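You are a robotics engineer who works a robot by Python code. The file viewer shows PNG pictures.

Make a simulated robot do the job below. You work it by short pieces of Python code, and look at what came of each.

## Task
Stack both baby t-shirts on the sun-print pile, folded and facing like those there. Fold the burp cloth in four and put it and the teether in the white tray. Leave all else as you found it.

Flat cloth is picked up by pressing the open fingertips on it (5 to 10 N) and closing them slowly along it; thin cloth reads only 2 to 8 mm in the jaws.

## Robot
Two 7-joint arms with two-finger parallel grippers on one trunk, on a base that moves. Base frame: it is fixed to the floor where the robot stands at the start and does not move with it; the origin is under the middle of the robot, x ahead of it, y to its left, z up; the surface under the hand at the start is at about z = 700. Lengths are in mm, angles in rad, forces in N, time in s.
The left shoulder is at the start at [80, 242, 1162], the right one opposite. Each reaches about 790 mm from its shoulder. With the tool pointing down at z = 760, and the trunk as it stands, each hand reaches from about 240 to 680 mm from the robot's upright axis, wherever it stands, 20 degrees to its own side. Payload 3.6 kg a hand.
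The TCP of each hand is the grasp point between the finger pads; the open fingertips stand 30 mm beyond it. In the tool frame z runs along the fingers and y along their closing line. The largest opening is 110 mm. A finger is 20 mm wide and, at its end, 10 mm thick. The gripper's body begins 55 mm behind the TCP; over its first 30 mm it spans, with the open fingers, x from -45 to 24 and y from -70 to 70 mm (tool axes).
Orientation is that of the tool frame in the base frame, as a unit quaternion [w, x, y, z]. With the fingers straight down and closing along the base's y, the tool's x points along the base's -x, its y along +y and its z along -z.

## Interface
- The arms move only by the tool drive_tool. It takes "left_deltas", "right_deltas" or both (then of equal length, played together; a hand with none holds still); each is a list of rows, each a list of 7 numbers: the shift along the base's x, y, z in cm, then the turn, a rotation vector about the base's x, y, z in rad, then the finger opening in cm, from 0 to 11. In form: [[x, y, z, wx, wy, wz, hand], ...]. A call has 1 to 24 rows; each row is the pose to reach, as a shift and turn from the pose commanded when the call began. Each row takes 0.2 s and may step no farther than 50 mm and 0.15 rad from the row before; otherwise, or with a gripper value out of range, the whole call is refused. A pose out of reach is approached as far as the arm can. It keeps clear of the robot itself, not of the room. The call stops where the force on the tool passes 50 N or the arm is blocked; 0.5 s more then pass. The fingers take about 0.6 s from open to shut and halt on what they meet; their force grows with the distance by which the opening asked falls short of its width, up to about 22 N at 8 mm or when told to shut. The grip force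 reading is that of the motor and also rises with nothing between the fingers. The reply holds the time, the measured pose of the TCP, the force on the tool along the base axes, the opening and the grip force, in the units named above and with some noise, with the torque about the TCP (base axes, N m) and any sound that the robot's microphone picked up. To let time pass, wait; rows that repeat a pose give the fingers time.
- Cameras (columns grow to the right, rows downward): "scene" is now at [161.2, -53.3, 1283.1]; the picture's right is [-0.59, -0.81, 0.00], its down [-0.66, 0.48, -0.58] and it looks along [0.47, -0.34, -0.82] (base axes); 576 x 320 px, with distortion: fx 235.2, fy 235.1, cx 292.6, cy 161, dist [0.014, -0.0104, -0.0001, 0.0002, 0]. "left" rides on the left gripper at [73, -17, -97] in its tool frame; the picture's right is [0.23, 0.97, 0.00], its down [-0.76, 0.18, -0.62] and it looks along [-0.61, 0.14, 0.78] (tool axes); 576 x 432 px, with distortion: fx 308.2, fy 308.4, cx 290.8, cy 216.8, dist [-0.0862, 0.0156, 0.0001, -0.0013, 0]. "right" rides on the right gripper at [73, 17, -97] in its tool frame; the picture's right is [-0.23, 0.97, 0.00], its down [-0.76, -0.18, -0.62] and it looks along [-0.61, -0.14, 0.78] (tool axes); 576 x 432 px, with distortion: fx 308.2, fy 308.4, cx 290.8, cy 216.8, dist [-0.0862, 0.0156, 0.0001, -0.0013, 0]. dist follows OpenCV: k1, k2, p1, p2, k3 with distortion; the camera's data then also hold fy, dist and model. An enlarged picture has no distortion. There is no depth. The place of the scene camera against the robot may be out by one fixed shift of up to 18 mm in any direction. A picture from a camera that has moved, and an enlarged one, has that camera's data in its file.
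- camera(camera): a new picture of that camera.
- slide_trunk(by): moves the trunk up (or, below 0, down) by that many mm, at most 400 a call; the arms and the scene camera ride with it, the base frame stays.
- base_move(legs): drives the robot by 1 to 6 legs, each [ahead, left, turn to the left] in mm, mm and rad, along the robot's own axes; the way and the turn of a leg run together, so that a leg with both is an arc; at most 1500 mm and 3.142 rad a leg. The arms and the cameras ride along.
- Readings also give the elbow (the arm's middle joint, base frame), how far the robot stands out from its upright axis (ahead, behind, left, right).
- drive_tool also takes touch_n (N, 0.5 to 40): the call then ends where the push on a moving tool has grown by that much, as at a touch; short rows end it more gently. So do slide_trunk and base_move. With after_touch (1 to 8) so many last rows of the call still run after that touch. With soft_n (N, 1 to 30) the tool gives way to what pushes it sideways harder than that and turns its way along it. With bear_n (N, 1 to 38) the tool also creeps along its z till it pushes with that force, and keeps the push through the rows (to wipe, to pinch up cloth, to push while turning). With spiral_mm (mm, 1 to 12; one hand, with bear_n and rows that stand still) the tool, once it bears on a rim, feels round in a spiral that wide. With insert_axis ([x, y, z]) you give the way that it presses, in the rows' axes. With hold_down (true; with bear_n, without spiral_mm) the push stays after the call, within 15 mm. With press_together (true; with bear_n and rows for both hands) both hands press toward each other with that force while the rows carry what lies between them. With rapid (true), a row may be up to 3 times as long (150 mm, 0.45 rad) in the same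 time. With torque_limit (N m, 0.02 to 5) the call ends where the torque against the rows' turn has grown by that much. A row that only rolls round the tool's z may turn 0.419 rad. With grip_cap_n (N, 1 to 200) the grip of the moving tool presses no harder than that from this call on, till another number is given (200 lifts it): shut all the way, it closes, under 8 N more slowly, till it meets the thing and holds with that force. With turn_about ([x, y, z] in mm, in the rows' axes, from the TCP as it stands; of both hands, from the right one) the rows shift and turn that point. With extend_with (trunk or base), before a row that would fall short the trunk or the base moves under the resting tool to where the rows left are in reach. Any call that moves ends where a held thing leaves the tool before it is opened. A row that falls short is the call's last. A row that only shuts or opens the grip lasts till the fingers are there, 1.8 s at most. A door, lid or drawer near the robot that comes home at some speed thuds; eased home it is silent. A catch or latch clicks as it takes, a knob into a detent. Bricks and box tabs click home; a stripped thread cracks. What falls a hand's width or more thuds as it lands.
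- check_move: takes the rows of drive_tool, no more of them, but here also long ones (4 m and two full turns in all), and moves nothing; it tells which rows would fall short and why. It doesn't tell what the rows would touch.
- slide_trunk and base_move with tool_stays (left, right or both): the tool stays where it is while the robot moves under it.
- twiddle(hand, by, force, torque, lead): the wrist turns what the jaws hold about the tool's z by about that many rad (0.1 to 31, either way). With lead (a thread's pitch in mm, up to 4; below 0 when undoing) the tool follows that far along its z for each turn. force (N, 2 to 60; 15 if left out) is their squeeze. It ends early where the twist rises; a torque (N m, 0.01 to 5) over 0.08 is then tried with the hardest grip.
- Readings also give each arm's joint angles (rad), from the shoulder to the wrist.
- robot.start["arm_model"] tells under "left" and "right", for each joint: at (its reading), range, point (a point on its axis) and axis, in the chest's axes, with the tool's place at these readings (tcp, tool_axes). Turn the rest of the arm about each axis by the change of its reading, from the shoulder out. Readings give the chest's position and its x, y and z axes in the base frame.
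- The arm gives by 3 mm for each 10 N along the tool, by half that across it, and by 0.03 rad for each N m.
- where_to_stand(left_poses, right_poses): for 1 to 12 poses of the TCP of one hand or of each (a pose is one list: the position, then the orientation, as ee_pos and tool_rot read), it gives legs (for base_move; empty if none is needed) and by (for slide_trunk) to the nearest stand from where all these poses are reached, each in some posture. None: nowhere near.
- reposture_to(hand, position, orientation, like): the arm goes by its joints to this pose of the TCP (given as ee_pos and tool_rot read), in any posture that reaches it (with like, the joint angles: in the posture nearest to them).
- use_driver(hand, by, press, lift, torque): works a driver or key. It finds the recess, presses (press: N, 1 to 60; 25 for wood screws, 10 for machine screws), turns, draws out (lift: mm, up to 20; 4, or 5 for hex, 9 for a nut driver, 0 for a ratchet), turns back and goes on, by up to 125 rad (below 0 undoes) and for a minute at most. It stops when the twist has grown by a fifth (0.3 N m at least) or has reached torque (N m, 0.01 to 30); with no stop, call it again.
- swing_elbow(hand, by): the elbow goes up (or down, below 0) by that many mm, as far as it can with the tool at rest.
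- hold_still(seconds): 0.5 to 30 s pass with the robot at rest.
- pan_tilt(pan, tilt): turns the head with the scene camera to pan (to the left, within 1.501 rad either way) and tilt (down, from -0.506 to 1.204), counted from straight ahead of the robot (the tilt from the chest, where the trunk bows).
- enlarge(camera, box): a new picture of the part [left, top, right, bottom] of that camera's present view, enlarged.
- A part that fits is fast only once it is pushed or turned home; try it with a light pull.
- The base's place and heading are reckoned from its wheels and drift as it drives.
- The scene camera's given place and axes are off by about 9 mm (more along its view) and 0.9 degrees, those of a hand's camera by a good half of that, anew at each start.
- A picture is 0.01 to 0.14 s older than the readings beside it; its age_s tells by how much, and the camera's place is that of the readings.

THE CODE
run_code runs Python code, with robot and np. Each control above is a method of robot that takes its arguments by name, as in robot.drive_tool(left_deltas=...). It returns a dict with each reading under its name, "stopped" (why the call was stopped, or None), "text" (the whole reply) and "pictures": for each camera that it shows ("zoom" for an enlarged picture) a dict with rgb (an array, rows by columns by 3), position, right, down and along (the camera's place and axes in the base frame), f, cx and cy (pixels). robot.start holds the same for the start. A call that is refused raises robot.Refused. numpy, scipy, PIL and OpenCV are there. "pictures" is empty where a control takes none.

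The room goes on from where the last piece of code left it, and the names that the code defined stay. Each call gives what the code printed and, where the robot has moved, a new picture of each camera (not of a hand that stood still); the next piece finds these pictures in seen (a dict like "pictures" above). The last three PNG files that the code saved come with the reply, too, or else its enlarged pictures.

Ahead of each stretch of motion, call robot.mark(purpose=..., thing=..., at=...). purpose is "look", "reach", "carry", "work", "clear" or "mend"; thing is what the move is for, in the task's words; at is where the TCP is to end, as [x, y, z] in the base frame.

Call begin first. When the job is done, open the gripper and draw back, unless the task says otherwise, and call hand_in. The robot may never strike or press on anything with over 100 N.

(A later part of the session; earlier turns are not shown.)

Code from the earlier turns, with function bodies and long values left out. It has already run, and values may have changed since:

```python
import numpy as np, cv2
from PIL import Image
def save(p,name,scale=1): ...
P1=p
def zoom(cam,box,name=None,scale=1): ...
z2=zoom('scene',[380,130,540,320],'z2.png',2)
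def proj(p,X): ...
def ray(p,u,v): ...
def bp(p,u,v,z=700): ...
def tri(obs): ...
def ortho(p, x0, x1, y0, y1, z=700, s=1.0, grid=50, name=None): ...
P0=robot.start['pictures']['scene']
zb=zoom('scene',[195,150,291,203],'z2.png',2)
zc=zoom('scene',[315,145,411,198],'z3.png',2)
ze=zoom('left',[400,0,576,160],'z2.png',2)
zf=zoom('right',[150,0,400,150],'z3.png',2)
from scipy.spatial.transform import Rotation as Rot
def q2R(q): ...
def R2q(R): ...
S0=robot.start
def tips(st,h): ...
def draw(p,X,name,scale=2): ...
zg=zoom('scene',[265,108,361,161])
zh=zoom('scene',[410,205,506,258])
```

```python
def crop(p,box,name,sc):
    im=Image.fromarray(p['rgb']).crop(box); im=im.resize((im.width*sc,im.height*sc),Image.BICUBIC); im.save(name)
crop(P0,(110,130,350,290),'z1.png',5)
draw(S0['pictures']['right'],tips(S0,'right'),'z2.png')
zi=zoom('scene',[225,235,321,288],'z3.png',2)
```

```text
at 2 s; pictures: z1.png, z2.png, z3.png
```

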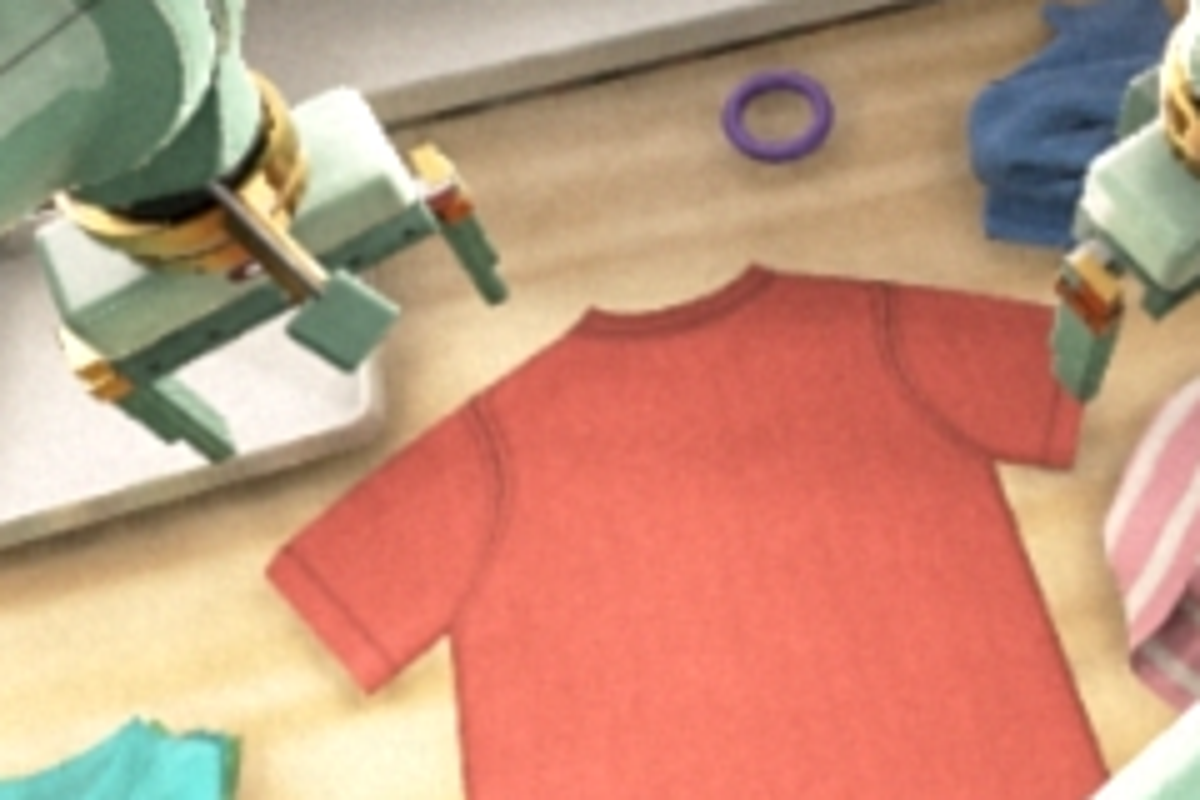

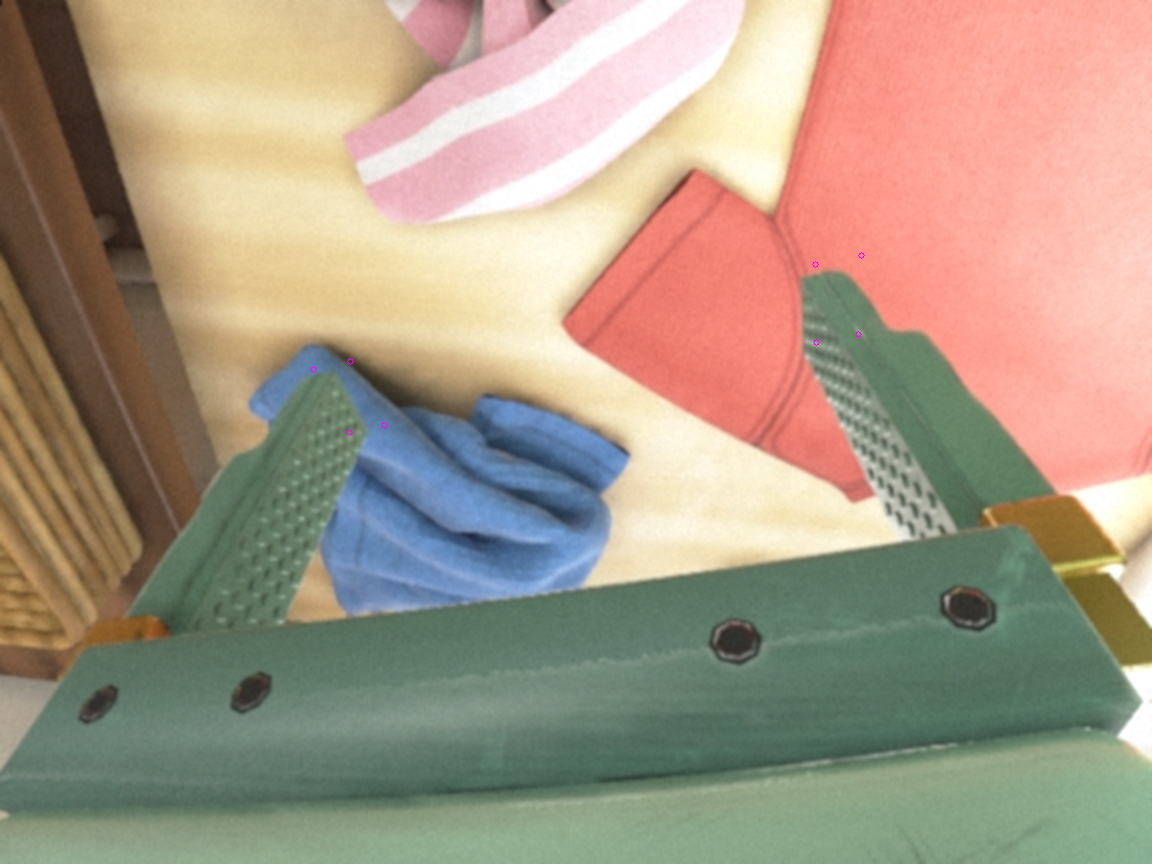

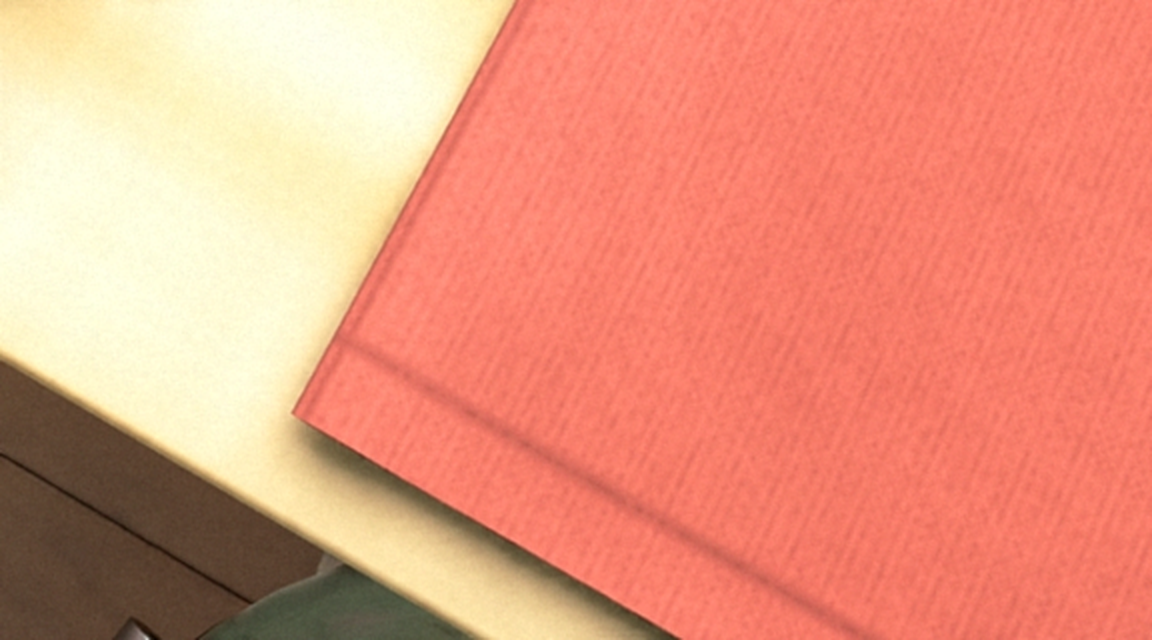

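```python
print(zc['along'],P1['along'],zc['cx'],zc['f'])
from scipy.optimize import least_squares
CAL={'scene':np.zeros(6),'left':np.zeros(6),'right':np.zeros(6)}
SHIFT=np.zeros(3)
def corr(p,cam,c=None,sh=None):
    c=CAL[cam] if c is None else c
    sh=SHIFT if sh is None else sh
    R=np.stack([p['right'],p['down'],p['along']],1)
    U,_,Vt=np.linalg.svd(R);R=U@Vt
    R2=R@Rot.from_rotvec(c[3:]).as_matrix()
    q=dict(p); q['position']=p['position']+R@c[:3]+(sh if cam=='scene' else 0); q['right'],q['down'],q['along']=R2.T
    return q
def s2(u,v,s=2): return ((u+.5)/s-.5,(v+.5)/s-.5)
def c5(u,v): a,b=s2(u,v,5); return (a+110,b+130)
L0=S0['pictures']['left'];R0=S0['pictures']['right']
OBS=[ # name, pic, cam, uv, sigma px
('c1',zc,'scene',s2(353,183),2),('c2',zc,'scene',s2(732,341),2),
('sl1',zb,'scene',s2(950,151),2),('sl2',zb,'scene',s2(973,494),2),('al',zb,'scene',s2(1149,501),2),
('sr1',z2,'scene',s2(611,334),1.5),('sr2',z2,'scene',s2(532,415),1),('ar',z2,'scene',s2(485,372),1),
('c1',P0,'scene',c5(592,305),.4),('c2',P0,'scene',c5(753,262),.4),('sl1',P0,'scene',c5(264,571),.4),('sl2',P0,'scene',c5(370,694),.4),
('al',P0,'scene',c5(448,633),.4),('sr2',P0,'scene',c5(1073,469),.4),('ar',P0,'scene',c5(995,460),.4),
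('c1',L0,'left',s2(311,208),1),('c2',L0,'left',s2(61,81),1),('sl1',ze,'left',s2(229,641),3),
('sr2',zf,'right',s2(902,467),2),('sr1',zf,'right',s2(604,820),2),('ar',zf,'right',s2(1074,578),2),('c2',R0,'right',s2(853,502),1),
('t1',zb,'scene',s2(648,225),2),('t1',ze,'left',s2(834,500),3),
('g1',zb,'scene',s2(757,387),2),('g1',ze,'left',s2(679,212),3),
('t2',zb,'scene',s2(753,362),2),('t2',ze,'left',s2(771,199),3),
('t3',zb,'scene',s2(728,332),2),('t3',ze,'left',s2(773,279),3),
]
FOBS=[ # state, hand, (sx,sy,t), pic, cam, uv, sigma
(S0,'left',(1,1,0),zg,'scene',s2(257,430),3),(S0,'left',(1,-1,0),zg,'scene',s2(826,502),3),
(S0,'right',(1,1,0),zh,'scene',s2(258,517),3),
(S0,'left',(1,1,0),P0,'scene',c5(235,452),.5),(S0,'left',(1,-1,0),P0,'scene',c5(492,306),.5),
(S0,'left',(1,-1,0),L0,'left',s2(329,233),1.5),(S0,'left',(-1,-1,0),L0,'left',s2(331,314),1.5),
(S0,'left',(1,1,0),L0,'left',s2(836,341),1.5),(S0,'left',(-1,1,0),L0,'left',s2(800,408),1.5),
(S0,'right',(1,-1,0),R0,'right',s2(333,373),1.5),(S0,'right',(-1,-1,0),R0,'right',s2(367,431),1.5),
(S0,'right',(1,1,0),R0,'right',s2(802,278),1.5),(S0,'right',(-1,1,0),R0,'right',s2(804,356),1.5)]
FLAT={'c1','c2','sl1','sl2','al','sr1','sr2','ar'}
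def tipX(st,h,k):
    R=q2R(st[h+'_tool_rot']); return np.array(st[h+'_ee_pos'])+R@np.array([k[0]*10,k[1]*(st[h+'_finger_gap']/2+k[2]),30])
def fit(OBS,FOBS,FLAT,zprior=(705,6),verbose=True):
    names=sorted({o[0] for o in OBS}); 
    X0=np.array([bp(*[(o[1],*o[3]) for o in OBS if o[0]==n][0],705) for n in names])
    def unpack(v): return {'scene':v[:6],'left':v[6:12],'right':v[12:18]},v[18:21],v[21],v[22:].reshape(-1,3)
    def res(v):
        C,sh,zt,X=unpack(v); r=[]
        for n,p,cam,uv,s in OBS:
            q=corr(p,cam,C[cam],sh); i=names.index(n); d=np.linalg.norm(X[i]-q['position'])
            r+=list((proj(q,X[i])[0]-uv)/np.hypot(s,(1.5 if cam!='scene' else 0.3)*p['f']/d))
        for st,h,k,p,cam,uv,s in FOBS:
            q=corr(p,cam,C[cam],sh); Xt=tipX(st,h,k); d=np.linalg.norm(Xt-q['position'])
            r+=list((proj(q,Xt)[0]-uv)/np.hypot(s,(2 if cam=='scene' else 0.2)*p['f']/d))
        for i,n in enumerate(names):
            if n in FLAT: r.append((X[i,2]-zt)/1.5)
        r.append((zt-zprior[0])/zprior[1])
        r+=list(C['scene']/np.array([5,5,8,.012,.012,.012]))+list(sh/8)
        for h in('left','right'): r+=list(C[h]/np.array([3,3,5,.007,.007,.007]))
        return np.array(r)
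    v0=np.r_[np.zeros(21),705,X0.ravel()]
    o=least_squares(res,v0,x_scale='jac'); C,sh,zt,X=unpack(o.x)
    if verbose:
        np.set_printoptions(precision=3,suppress=True)
        print(C,sh,zt,'cost',o.cost,len(o.fun)); print(dict(zip(names,X.round(1)))); print(o.fun[:2*(len(OBS)+len(FOBS))].round(1))
    return C,sh,zt,dict(zip(names,X))
CAL,SHIFT,zt,PT=fit(OBS,FOBS,FLAT)
```

```text
[ 0.4905  0.0739 -0.8683] [ 0.4905  0.0739 -0.8683] -135.2 1416.6
{'scene': array([ 0.227,  4.185, -6.452, -0.004,  0.009,  0.009]), 'left': array([-0.215,  3.042, 12.507,  0.005, -0.009,  0.007]), 'right': array([ 4.167, -4.017,  1.602, -0.008, -0.004, -0.004])} [-2.049 -6.333  0.453] 699.41229875931 cost 30.28135867892072 116
{'al': array([393.5,  39.2, 699.3]), 'ar': array([ 303.8, -221.5,  699.7]), 'c1': array([509.5, -97.6, 699. ]), 'c2': array([ 479.3, -184.2,  699.5]), 'g1': array([407.3, 129.8, 701.2]), 'sl1': array([473.8,  98.3, 699.6]), 'sl2': array([389.7,  78.3, 699.5]), 'sr1': array([ 337.6, -314.9,  698.4]), 'sr2': array([ 277.3, -250.5,  700. ]), 't1': array([432.1, 156.6, 725.1]), 't2': array([404.3, 127.5, 721.3]), 't3': array([411.5, 134.8, 719.3])}
[-0.2 -0.4 -0.7 -0.5 -0.2 -0.2 -0.3 -0.3  0.4 -0.2  0.6  2.4 -0.4  0.5
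  0.2 -0.7 -0.2 -0.  -0.6 -0.2  0.2  0.1  0.4  0.1 -0.2  0.4 -0.6 -0.3
  0.1  0.6 -0.5 -0.8 -0.1 -1.4 -0.2  0.1 -0.8 -0.3  1.2  2.  -0.3 -0.
 -1.5  0.7  0.   0.1  0.1  0.2  0.1  0.1  0.1  0.2  0.1  0.2  0.1  0.2
  0.1  0.1  0.1  0.2  0.8 -0.1 -0.3 -0.9  1.1  0.9  1.9 -1.  -0.9  0.1
  0.5 -0.   0.4  1.8 -0.3 -1.  -0.7  0.1 -0.  -0.6  0.5  1.1  0.4 -0.8
  0.1 -0.8]
at 2 s; pictures: none, as the robot has not moved
```

```python
ZT=699.5
TH=np.radians(-17.8)
def Rz(a): return Rot.from_rotvec([0,0,a]).as_matrix()
FR={'R':Rz(TH),'o':np.zeros(3)}   # work frame: base = R@w+o
def toW(p):
    q=dict(p);R=FR['R'];q['position']=R.T@(p['position']-FR['o'])
    for k in('right','down','along'): q[k]=R.T@p[k]
    return q
def W(p,cam='scene'): return toW(corr(p,cam))
ortho(W(P1),50,800,-500,600,z=ZT,s=1.2,name='o1.png',grid=50)
for k,v in PT.items(): print(k,(FR['R'].T@v).round(0))
print('hem',bp(W(zi),*s2(292,412),ZT))
# arm model
AM=robot.start['arm_model']
def fk(h,q,full=False):
    m=AM[h];R=np.eye(3);t=np.zeros(3);pts=[]
    for i in range(7):
        a=np.array(m['axis'][i]);a/=np.linalg.norm(a);p=np.array(m['point'][i])
        pts.append(R@p+t)
        Ri=Rot.from_rotvec(a*(q[i]-m['at'][i])).as_matrix()
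        t=R@(p-Ri@p)+t;R=R@Ri
    T=R@np.array(m['tcp'])+t; Rt=R@np.array(m['tool_axes']).T
    return (T,Rt,np.array(pts)) if full else (T,Rt)
def chest(st): return np.array(st['chest position']),np.array(st['chest axes']).T
cp,cR=chest(S0)
for h in('left','right'):
    T,Rt,pts=fk(h,S0[h+'_joint angles'],True);print((cR@T+cp).round(0),(pts@cR.T+cp).round(0))
```

```text
al [363. 158. 699.]
ar [ 357. -118.  700.]
c1 [515.  63. 699.]
c2 [513. -29. 699.]
g1 [348. 248. 701.]
sl1 [421. 238. 700.]
sl2 [347. 194. 699.]
sr1 [ 418. -197.  698.]
sr2 [ 341. -154.  700.]
t1 [364. 281. 725.]
t2 [346. 245. 721.]
t3 [351. 254. 719.]
hem [154.697 160.275 699.5  ]
[478.   3. 842.] [[  80.  174. 1162.]
 [  80.  242. 1162.]
 [ 162.  258. 1120.]
 [ 360.  268. 1025.]
 [ 414.  189. 1018.]
 [ 477.    4. 1032.]
 [ 477.    3.  977.]]
[ 279. -298.  851.] [[  80. -174. 1162.]
 [  80. -242. 1162.]
 [ 110. -329. 1179.]
 [ 201. -528. 1198.]
 [ 242. -463. 1140.]
 [ 279. -298. 1041.]
 [ 279. -298.  986.]]
at 2 s; pictures: o1.png
```

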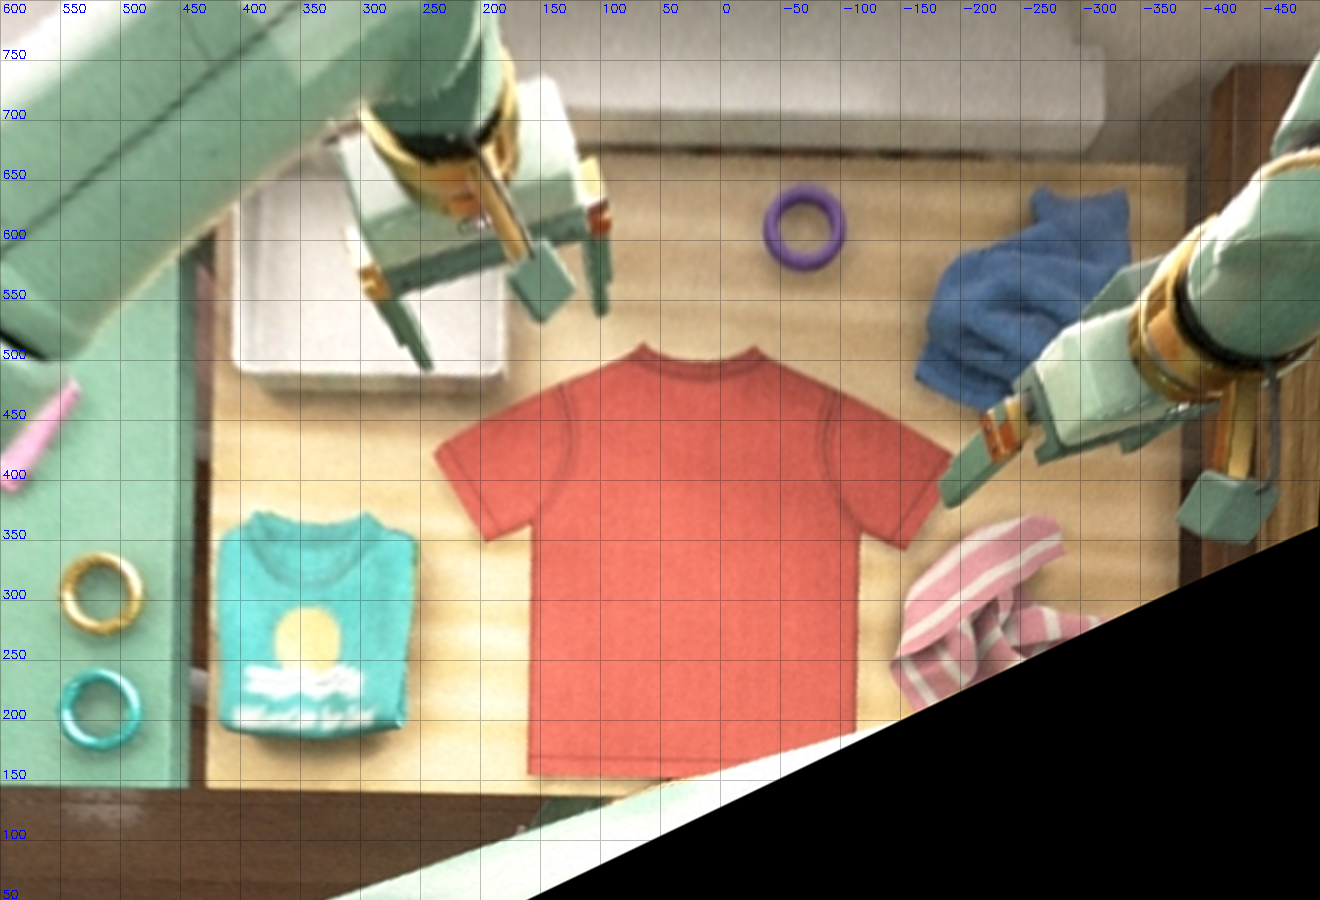

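```python
from scipy.interpolate import PchipInterpolator, CubicSpline
RD=np.diag([-1.,1,-1])
ST=dict(robot.start)
def upd(r):
    for k,v in r.items():
        if k not in('pictures',): ST[k]=v
    return r
def ori(yaw=0,tx=0,ty=0):
    # degrees. yaw about z; then tx: hand's back leans to -y for tx>0; ty: leans to +x for ty>0
    return Rot.from_rotvec(np.radians([tx,ty,0])).as_matrix()@Rz(np.radians(yaw))@RD
def pose(h):
    R=FR['R']; return R.T@(np.array(ST[h+'_ee_pos'])-FR['o']), R.T@q2R(ST[h+'_tool_rot']), ST[h+'_finger_gap']
def tip(h):
    p,R,g=pose(h); return p+30*R[:,2]
def B(p): return [round(float(x),1) for x in FR['R']@np.array(p,float)+FR['o']]
def K(tp,R,g):
    # key pose given by the point midway between the fingertips
    return (np.array(tp,float)-30*R[:,2],R,float(g))
GC={'left':110.,'right':110.}
def row(h,k):
    p0,R0_,_=pose(h);F=FR['R']
    return list(F@(k[0]-p0)/10)+list(F@Rot.from_matrix(k[1]@R0_.T).as_rotvec())+[float(np.clip(k[2],0,110))/10]
def sample(keys,v=40,w=0.12,ease=True,nmin=2):
    # keys: hand -> list of key poses (equal length); smooth path through them
    hs=list(keys);n=len(keys[hs[0]])
    al={h:[(pose(h)[0],pose(h)[1],GC[h])]+list(keys[h]) for h in hs}
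    d=[max(max(np.linalg.norm(al[h][i+1][0]-al[h][i][0])/v,Rot.from_matrix(al[h][i+1][1]@al[h][i][1].T).magnitude()/w,0.05) for h in hs) for i in range(n)]
    s=np.r_[0,np.cumsum(d)]
    from scipy.spatial.transform import Slerp
    P={h:PchipInterpolator(s,np.array([k[0] for k in al[h]])) for h in hs}
    SL={h:Slerp(s,Rot.from_matrix(np.array([k[1] for k in al[h]]))) for h in hs}
    N=max(nmin,int(np.ceil(s[-1]))+(1 if ease else 0))
    while True:
        wt=np.ones(N)
        if ease and N>=3: wt[0]=wt[-1]=0.5
        t=np.clip(np.cumsum(wt)/wt.sum()*s[-1],0,s[-1])
        out={h:[(P[h](x),SL[h](x).as_matrix(),float(np.interp(x,s,[k[2] for k in al[h]]))) for x in t] for h in hs}
        ok=True
        for h in hs:
            L=[al[h][0]]+out[h]
            for a,b in zip(L,L[1:]):
                if np.linalg.norm(a[0]-b[0])>min(48,v*1.3) or Rot.from_matrix(a[1]@b[1].T).magnitude()>0.145: ok=False
        if ok: return out
        N+=1
def show(r=None):
    for h in('left','right'):
        p,R,g=pose(h);print(h,'tip',tip(h).round(1),'z',R[:,2].round(2),'gap',g,'grip',ST[h+'_grasp_force'],'F',(FR['R'].T@np.array(ST[h+'_wrist_force'])).round(1),'q',np.round(ST[h+'_joint angles'],2))
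    if r is not None:
        print('t',r.get('time'),'stopped',r['stopped'])
        ex=[l for l in r['text'].split('\n') if not l.startswith(('time','left_','right_','trunk tr','robot x','stands out','chest','head pan'))]
        if ex: print(ex)
def play(out,quiet=False,**kw):
    hs=list(out);N=len(out[hs[0]]);nb=int(np.ceil(N/24));m=int(np.ceil(N/nb))
    for i in range(0,N,m):
        a={h+'_deltas':[row(h,k) for k in out[h][i:i+m]] for h in hs}
        r=upd(robot.drive_tool(**a,**kw))
        for h in hs: GC[h]=out[h][i:i+m][-1][2]
        if r['stopped']: break
    if not quiet: show(r)
    return r
def go(v=40,w=0.12,left=None,right=None,quiet=False,**kw):
    keys={h:k for h,k in(('left',left),('right',right)) if k is not None}
    return play(sample(keys,v,w),quiet,**kw)
def chk(left=None,right=None):
    a={h+'_deltas':[row(h,k) for k in ks] for h,ks in(('left',left),('right',right)) if ks is not None}
    r=robot.check_move(**a);print(r['text']);return r
FR={'R':np.eye(3),'o':np.zeros(3)}
# left side fold, then right side fold, in the robot's own axes
Lk=[K([495,185,740],ori(),45),K([495,185,700],ori(),45),K([495,75,810],ori(0,20),0),K([495,-35,715],ori(0,40),0),K([495,-35,780],ori(0,20),45)]
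Rk=[K([285,120,740],ori(),45),K([285,120,700],ori(),45),K([285,75,750],ori(0,20),0),K([285,30,715],ori(0,40),0),K([285,30,780],ori(0,20),45)]
r=chk(Lk,Rk)
```

```text
left hand would fall short: row 4, 5 (row 4: joint 2 at its end (1 is at the shoulder); short by 52.0 mm and 0.122 rad; another posture of the arm reaches the last pose; with extend_with the robot looks for a place from which the rows are in reach)
right hand would fall short: row 1, 2, 3, 4, 5 (row 1: joint 4 at its end (1 is at the shoulder); short by 426.0 mm and 0.0 rad; another posture of the arm reaches the last pose; with extend_with the robot looks for a place from which the rows are in reach)
at 2 s; pictures: scene
```

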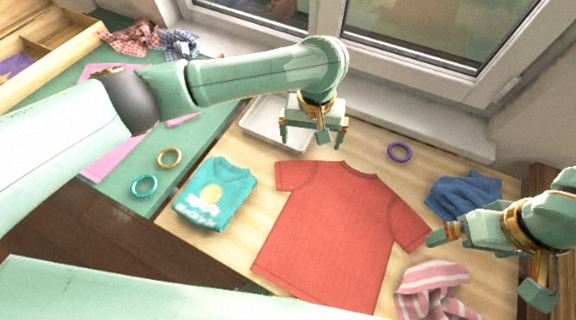

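```python
def rod(a,t):
    Kx=np.array([[0,-a[2],a[1]],[a[2],0,-a[0]],[-a[1],a[0],0]]);return np.eye(3)+np.sin(t)*Kx+(1-np.cos(t))*Kx@Kx
MOD={h:dict(ax=np.array(AM[h]['axis'])/np.linalg.norm(AM[h]['axis'],axis=1)[:,None],pt=np.array(AM[h]['point']),at=np.array(AM[h]['at']),rg=np.array(AM[h]['range']),tcp=np.array(AM[h]['tcp']),Rt=np.array(AM[h]['tool_axes']).T) for h in('left','right')}
def fkj(h,q):
    m=MOD[h];R=np.eye(3);t=np.zeros(3);pts=[];axs=[]
    for i in range(7):
        p=m['pt'][i];pts.append(R@p+t);axs.append(R@m['ax'][i])
        Ri=rod(m['ax'][i],q[i]-m['at'][i]);t=R@(p-Ri@p)+t;R=R@Ri
    T=R@m['tcp']+t;pts=np.array(pts);axs=np.array(axs)
    J=np.vstack([np.cross(axs,T-pts).T,axs.T*200])
    return T,R@m['Rt'],pts,J
def chestW(dz=0):
    cp,cR=chest(ST);return FR['R'].T@(cp-FR['o'])+[0,0,dz],FR['R'].T@cR
def ik(h,k,q0,ch=None,it=40,null=0.15):
    cp,cR=chestW() if ch is None else ch
    Tt=cR.T@(k[0]-cp);Rt=cR.T@k[1];q=np.array(q0,float);rg=MOD[h]['rg'];mid=rg.mean(1);half=(rg[:,1]-rg[:,0])/2
    for i in range(it):
        T,R,pts,J=fkj(h,q)
        e=np.r_[Tt-T,Rot.from_matrix(Rt@R.T).as_rotvec()*200]
        Ji=J.T@np.linalg.inv(J@J.T+25*np.eye(6))
        g=-((q-mid)/half)**7/half*(null if i<it-8 else 0)
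        dq=Ji@e+(np.eye(7)-np.linalg.pinv(J)@J)@g
        dq*=min(1,0.25/max(1e-9,np.abs(dq).max()))
        q=np.clip(q+dq,rg[:,0],rg[:,1])
    T,R,pts,J=fkj(h,q)
    return q,np.linalg.norm(Tt-T),Rot.from_matrix(Rt@R.T).magnitude(),pts@cR.T+cp
def track(h,keys,q0=None,k0=None,ch=None,pr=True):
    from scipy.spatial.transform import Slerp
    q=np.array(ST[h+'_joint angles'] if q0 is None else q0);prev=pose(h) if k0 is None else k0
    for k in keys:
        n=int(max(np.linalg.norm(k[0]-prev[0])/60,Rot.from_matrix(k[1]@prev[1].T).magnitude()/.3))+1
        sl=Slerp([0,1],Rot.from_matrix([prev[1],k[1]]));worst=0
        for t in np.linspace(0,1,n+1)[1:]:
            q,ep,er,pts=ik(h,(prev[0]+t*(k[0]-prev[0]),sl(t).as_matrix()),q,ch,it=20);worst=max(worst,ep+er*200)
        if pr: print(h,(k[0]+30*k[1][:,2]).round(0),'err %.0f'%worst,q.round(2),'elb',pts[3].round(0),'wr',pts[5].round(0))
        prev=k
    return q
Lk=[K([495,185,740],ori(-90,-25),45),K([495,185,700],ori(-90,-25),45),K([495,75,810],ori(-90,-5),0),K([495,-35,715],ori(-90,15),0),K([495,-35,780],ori(-90,0),45)]
Rk=[K([380,-150,780],ori(-45),45),K([285,120,740],ori(-90),45),K([285,120,700],ori(-90),45),K([285,75,750],ori(-90,20),0),K([285,30,715],ori(-90,45),0),K([285,30,780],ori(-90,20),45)]
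track('left',Lk);track('right',Rk)
r=chk(Lk,None);r=chk(None,Rk)
```

```text
left [495. 185. 740.] err 0 [ 0.89  0.74 -1.02  1.54  1.76 -1.44 -0.59] elb [255. 432. 986.] wr [495. 278. 939.]
left [495. 185. 700.] err 0 [ 0.83  0.68 -1.01  1.42  1.7  -1.37 -0.69] elb [252. 418. 969.] wr [495. 278. 899.]
left [495.  75. 810.] err 0 [ 1.23  0.41 -1.3   1.6   1.75 -1.89  0.14] elb [ 343.  341. 1024.] wr [ 495.   94. 1029.]
left [495. -35. 715.] err 0 [ 1.2  -0.26 -1.52  0.72  1.55 -1.87  0.08] elb [ 333.  132. 1014.] wr [495. -92. 928.]
left [495. -35. 780.] err 0 [ 1.26  0.02 -1.41  1.23  1.67 -1.87  0.2 ] elb [ 360.  220. 1023.] wr [ 495.  -35. 1000.]
right [ 380. -150.  780.] err 71 [-1.15  2.57  0.77  2.1  -2.1   1.02 -0.99] elb [ 349. -395. 1210.] wr [ 397. -175. 1027.]
right [285. 120. 740.] err 503 [-1.15  2.57  1.07  2.16 -2.39  1.33  0.53] elb [ 350. -390. 1217.] wr [ 388. -128. 1101.]
right [285. 120. 700.] err 541 [-1.15  2.57  1.01  2.15 -2.49  1.31  0.6 ] elb [ 350. -391. 1216.] wr [ 391. -136. 1084.]
right [285.  75. 750.] err 454 [-1.15  2.57  0.93  2.26 -2.69  0.98  0.69] elb [ 350. -392. 1214.] wr [ 356. -143. 1067.]
right [285.  30. 715.] err 325 [-1.15  2.57  0.9   2.27 -2.86  0.63  0.9 ] elb [ 350. -393. 1213.] wr [ 353. -147. 1060.]
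right [285.  30. 780.] err 277 [-1.15  2.57  0.92  2.31 -2.6   0.93  0.59] elb [ 350. -392. 1213.] wr [ 341. -144. 1065.]
every row is in reach
right hand would fall short: row 1, 2, 3, 4, 5, 6 (row 1: joint 1, 2 at its end (1 is at the shoulder); short by 42.0 mm and 0.192 rad; another posture of the arm reaches the last pose; with extend_with the robot looks for a place from which the rows are in reach)
at 2 s; pictures: scene
```

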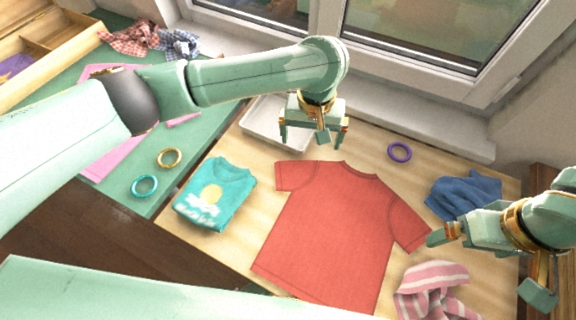

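```python
qm=[1.0,0.3,-1.2,1.6,1.7,-1.8,0.3]
for xh,tx0 in((285,0),(285,15),(320,0)):
    Rk=[K([xh,120,740],ori(90,tx0),45),K([xh,120,700],ori(90,tx0),45),K([xh,75,750],ori(90,20),0),K([xh,30,715],ori(90,35),0),K([xh,30,780],ori(90,20),45)]
    track('right',Rk,qm,Rk[0]);print()
def lst(k): return B(k[0])+[round(float(x),4) for x in R2q(FR['R']@k[1])]
for xh in(275,300,330):
    r=robot.where_to_stand(left_poses=[lst(k) for k in Lk],right_poses=[lst(K([xh,120,700],ori(90,0),45)),lst(K([xh,30,715],ori(90,30),0))]);print(xh,r['text'])
```

```text
right [285. 120. 740.] err 0 [ 1.   -0.14 -1.61  1.59  1.52 -2.03  0.82] elb [ 304. -169.  956.] wr [285. 120. 960.]
right [285. 120. 700.] err 0 [ 0.92 -0.14 -1.62  1.49  1.38 -1.92  0.7 ] elb [ 287. -169.  939.] wr [285. 120. 920.]
right [285.  75. 750.] err 0 [ 0.89  0.24 -1.51  1.98  1.22 -1.66  0.57] elb [ 285. -288.  930.] wr [285.  -0. 957.]
right [285.  30. 715.] err 0 [ 0.7   0.54 -1.44  2.03  1.01 -1.12  0.13] elb [ 227. -378.  922.] wr [285. -96. 895.]
right [285.  30. 780.] err 0 [ 0.92  0.38 -1.46  2.16  1.31 -1.73  0.61] elb [ 287. -332.  945.] wr [285. -45. 987.]

right [285. 120. 740.] err 0 [ 0.86  0.04 -1.49  1.78  1.25 -1.8   0.61] elb [ 281. -225.  922.] wr [285.  63. 953.]
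right [285. 120. 700.] err 0 [ 0.8   0.04 -1.51  1.68  1.14 -1.68  0.5 ] elb [ 266. -226.  911.] wr [285.  63. 913.]
right [285.  75. 750.] err 0 [ 0.83  0.24 -1.46  1.98  1.22 -1.71  0.55] elb [ 274. -287.  920.] wr [285.  -0. 957.]
right [285.  30. 715.] err 0 [ 0.65  0.54 -1.38  2.03  1.02 -1.16  0.09] elb [ 216. -377.  914.] wr [285. -96. 895.]
right [285.  30. 780.] err 0 [ 0.87  0.38 -1.42  2.16  1.31 -1.77  0.6 ] elb [ 278. -330.  936.] wr [285. -45. 987.]

right [320. 120. 740.] err 0 [ 1.03 -0.14 -1.56  1.5   1.52 -1.99  0.7 ] elb [ 311. -169.  964.] wr [320. 120. 960.]
right [320. 120. 700.] err 0 [ 0.96 -0.15 -1.58  1.4   1.39 -1.88  0.59] elb [ 295. -167.  947.] wr [320. 120. 920.]
right [320.  75. 750.] err 0 [ 0.92  0.24 -1.45  1.9   1.27 -1.63  0.47] elb [ 293. -288.  937.] wr [320.  -0. 957.]
right [320.  30. 715.] err 0 [ 0.72  0.52 -1.36  1.94  1.12 -1.13  0.02] elb [ 235. -372.  923.] wr [320. -96. 895.]
right [320.  30. 780.] err 0 [ 0.95  0.38 -1.42  2.07  1.37 -1.69  0.5 ] elb [ 295. -332.  953.] wr [320. -45. 987.]

275 legs: []
by: -100.0
300 legs: []
by: -100.0
330 legs: []
by: -100.0
at 2 s; pictures: scene
```

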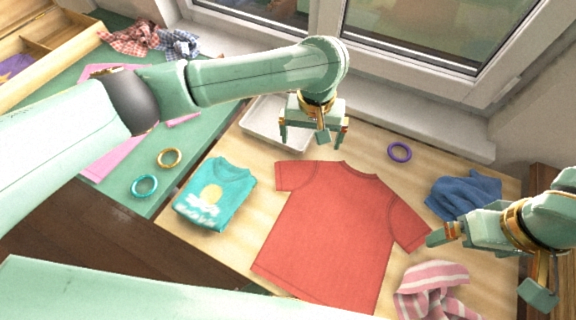

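```python
def leg_to(xy,hd):
    x,y,h=ST['robot x, y, heading'];d=Rz(-h)[:2,:2]@(np.array(xy)-[x,y]);t=hd-h
    v=Rz(-t/2)[:2,:2]@d/(np.sinc(t/2/np.pi));return [float(v[0]),float(v[1]),float(t)]
TH=np.radians(-19.0)
tgt=(Rz(TH)@[-115,27,0])[:2];lg=leg_to(tgt,TH);print(tgt,lg)
FR={'R':Rz(TH),'o':np.r_[tgt,0]}
robot.mark(purpose="reach",thing="red baby t-shirt",at=B([478,3,842]))
r=upd(robot.base_move(legs=[lg]));print(r['text'])
r=upd(robot.pan_tilt(pan=0.0,tilt=0.98))
P2=robot.camera(camera='scene')['pictures']['scene']
ortho(W(P2),150,900,-550,600,z=ZT,s=1.1,name='o1.png',grid=50)
```

```text
[-99.944  62.969] [-108.65936562029492, 43.86556824132494, -0.33061255787892263]
time: 3.2
left_ee_pos: [354.6, -89.4, 842.1]
left_tool_rot: [0.002, 0.162, 0.987, -0.001]
left_wrist_force: [-0.1, -0.1, 0.0]
left_ft_torque: [0.01, -0.02, 0.0]
left_finger_gap: 110.0
left_grasp_force: 0.1
left_joint angles: [1.262, 0.175, -1.356, 1.487, 1.758, -2.012, 1.913]
left_elbow: [328.0, 199.0, 1025.1]
right_ee_pos: [69.6, -310.5, 850.5]
right_tool_rot: [-0.001, 0.161, 0.987, 0.002]
right_wrist_force: [0.1, -0.3, 0.3]
right_ft_torque: [0.03, 0.03, 0.0]
right_finger_gap: 110.0
right_grasp_force: 0.1
right_joint angles: [-0.902, 1.941, 0.41, 2.519, -2.396, 1.22, -2.133]
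right_elbow: [-77.0, -504.2, 1198.0]
trunk travel left (down, up): [-279.0, 484.0]
robot x, y, heading: [-98.0, 61.2, -0.327]
stands out: [530.0, 310.0, 330.0, 600.0]
chest position: [-42.2, 41.6, 1165.4]
chest axes: [[0.9339, -0.316, -0.1671], [0.3205, 0.9472, 0.0001], [0.1582, -0.0536, 0.9859]]
head pan, tilt: [0.15, 1.051]
at 4 s; pictures: scene, right, left, o1.png
```

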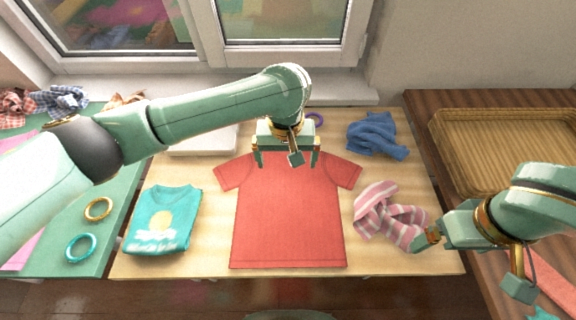

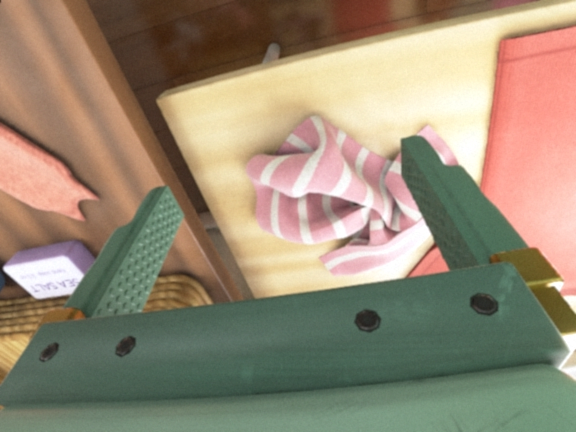

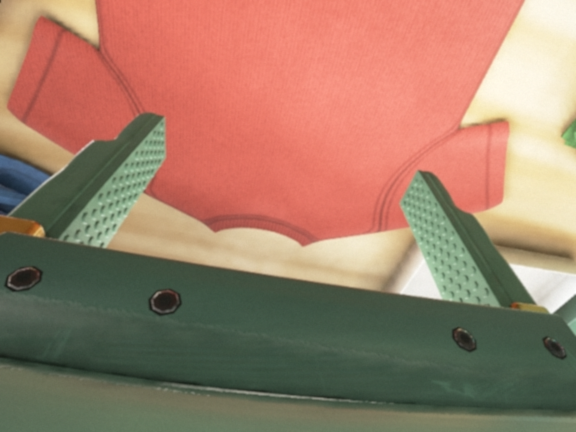

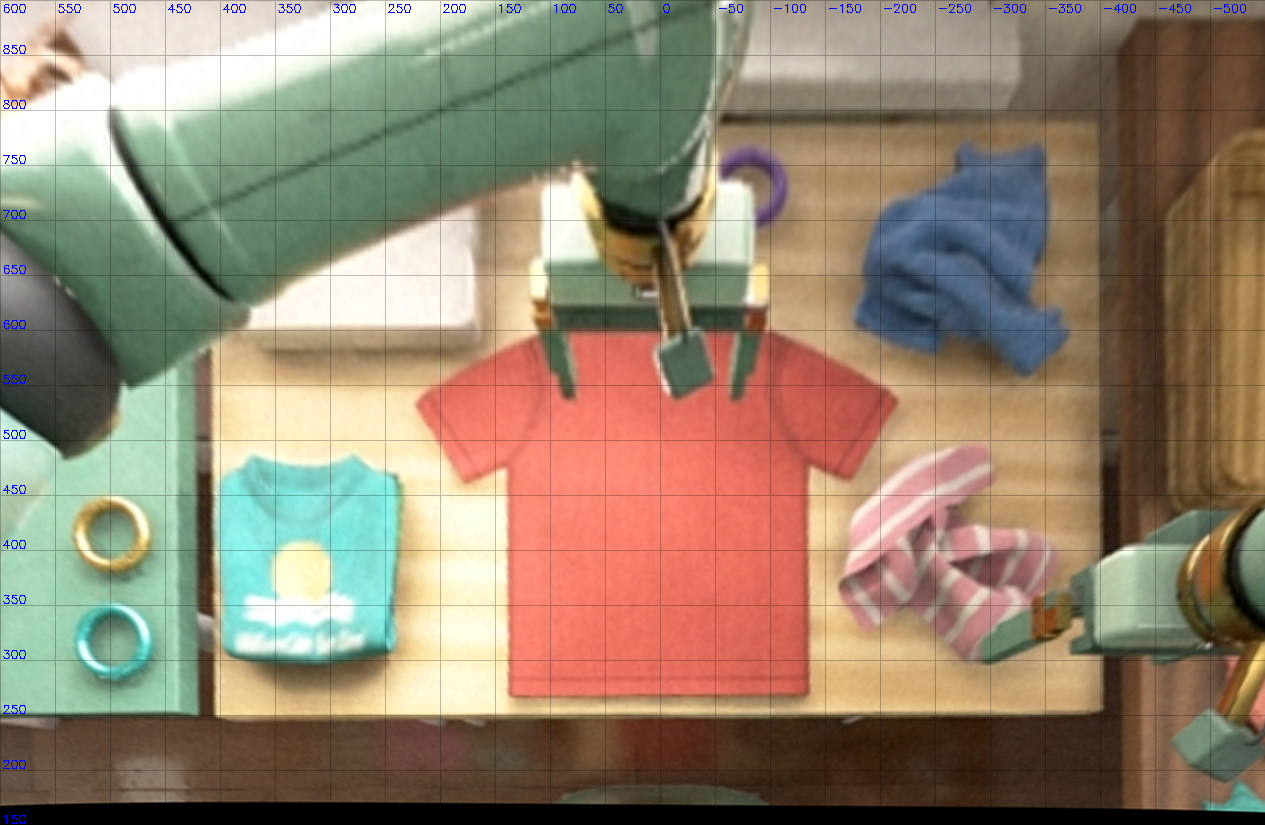

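```python
S2=dict(ST)
L2=robot.camera(camera='left')['pictures']['left'];R2=robot.camera(camera='right')['pictures']['right']
zb2=zoom('scene',[330,108,426,161],'z1.png',2)
zs2=zoom('scene',[335,175,455,255],'z2.png',2)
zr2=zoom('scene',[180,140,400,280],'z3.png',2)
```

```text
at 4 s; pictures: z1.png, z2.png, z3.png
```

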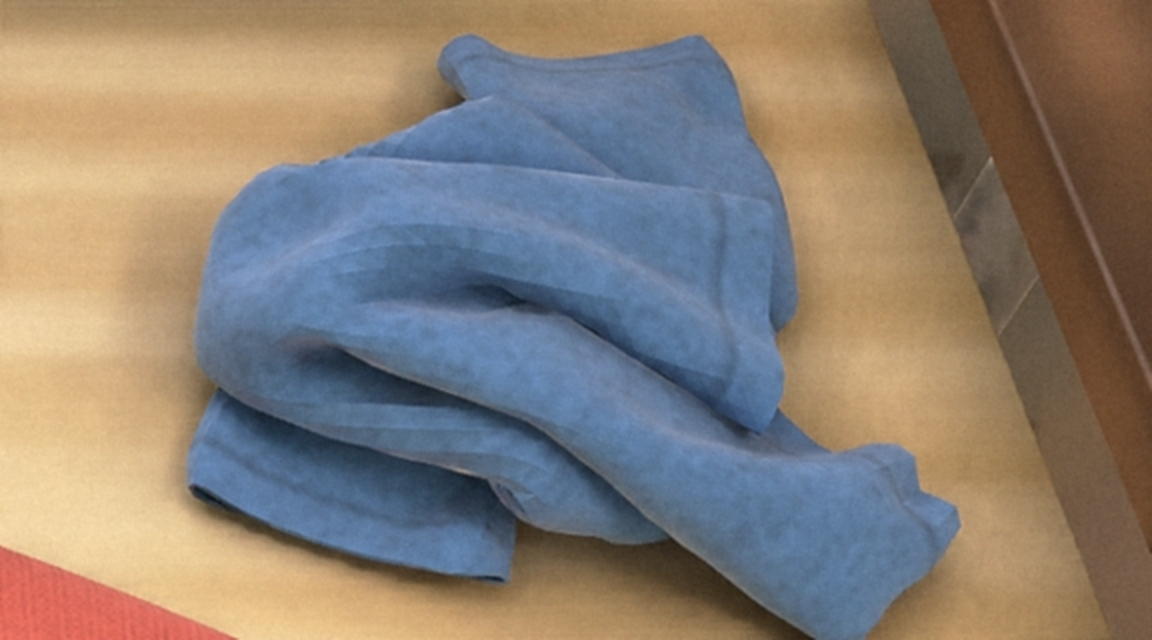

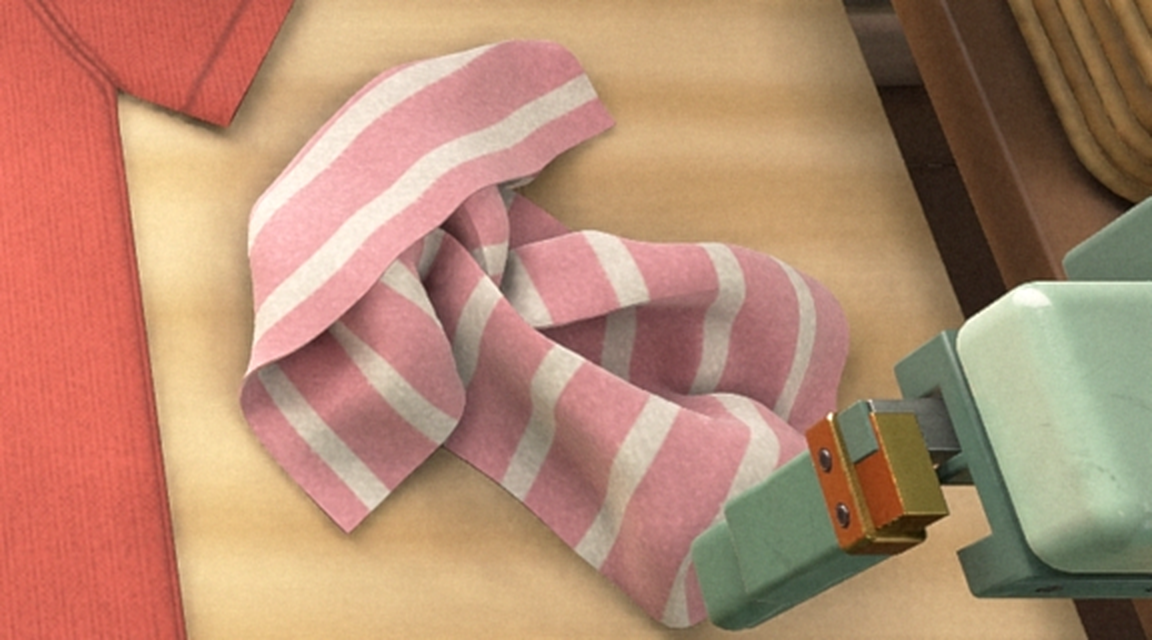

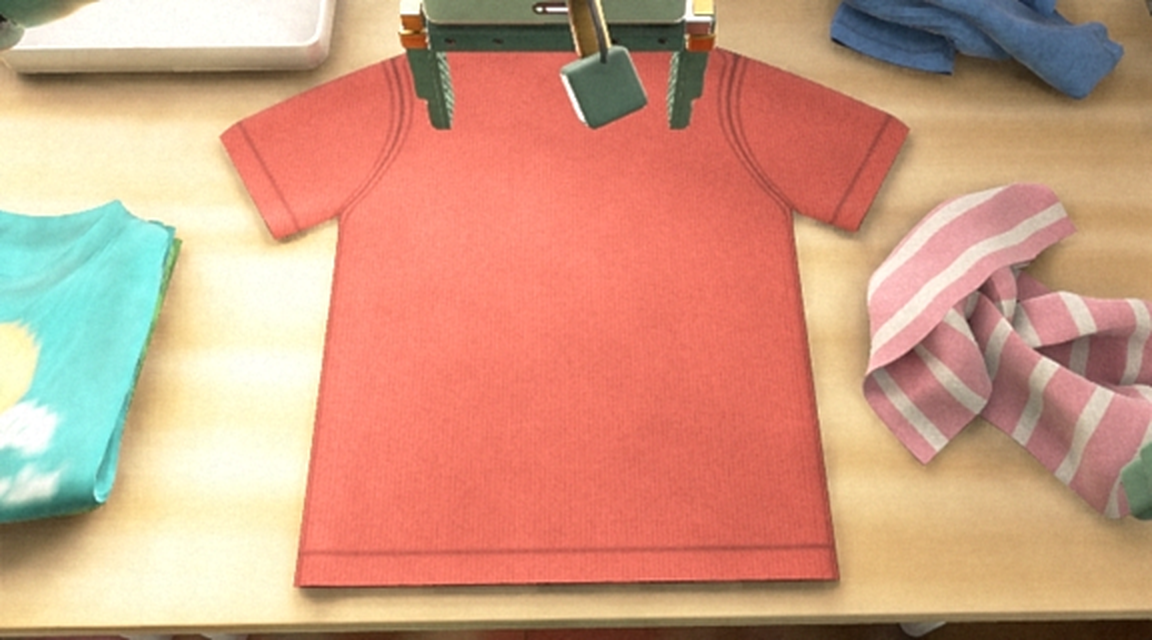

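```python
zq=zoom('right',[230,100,470,280],'z1.png',2)
save(L2,'z2.png',2)
zq2=zoom('scene',[0,80,200,290],'z3.png',2)
```

```text
at 4 s; pictures: z1.png, z2.png, z3.png
```

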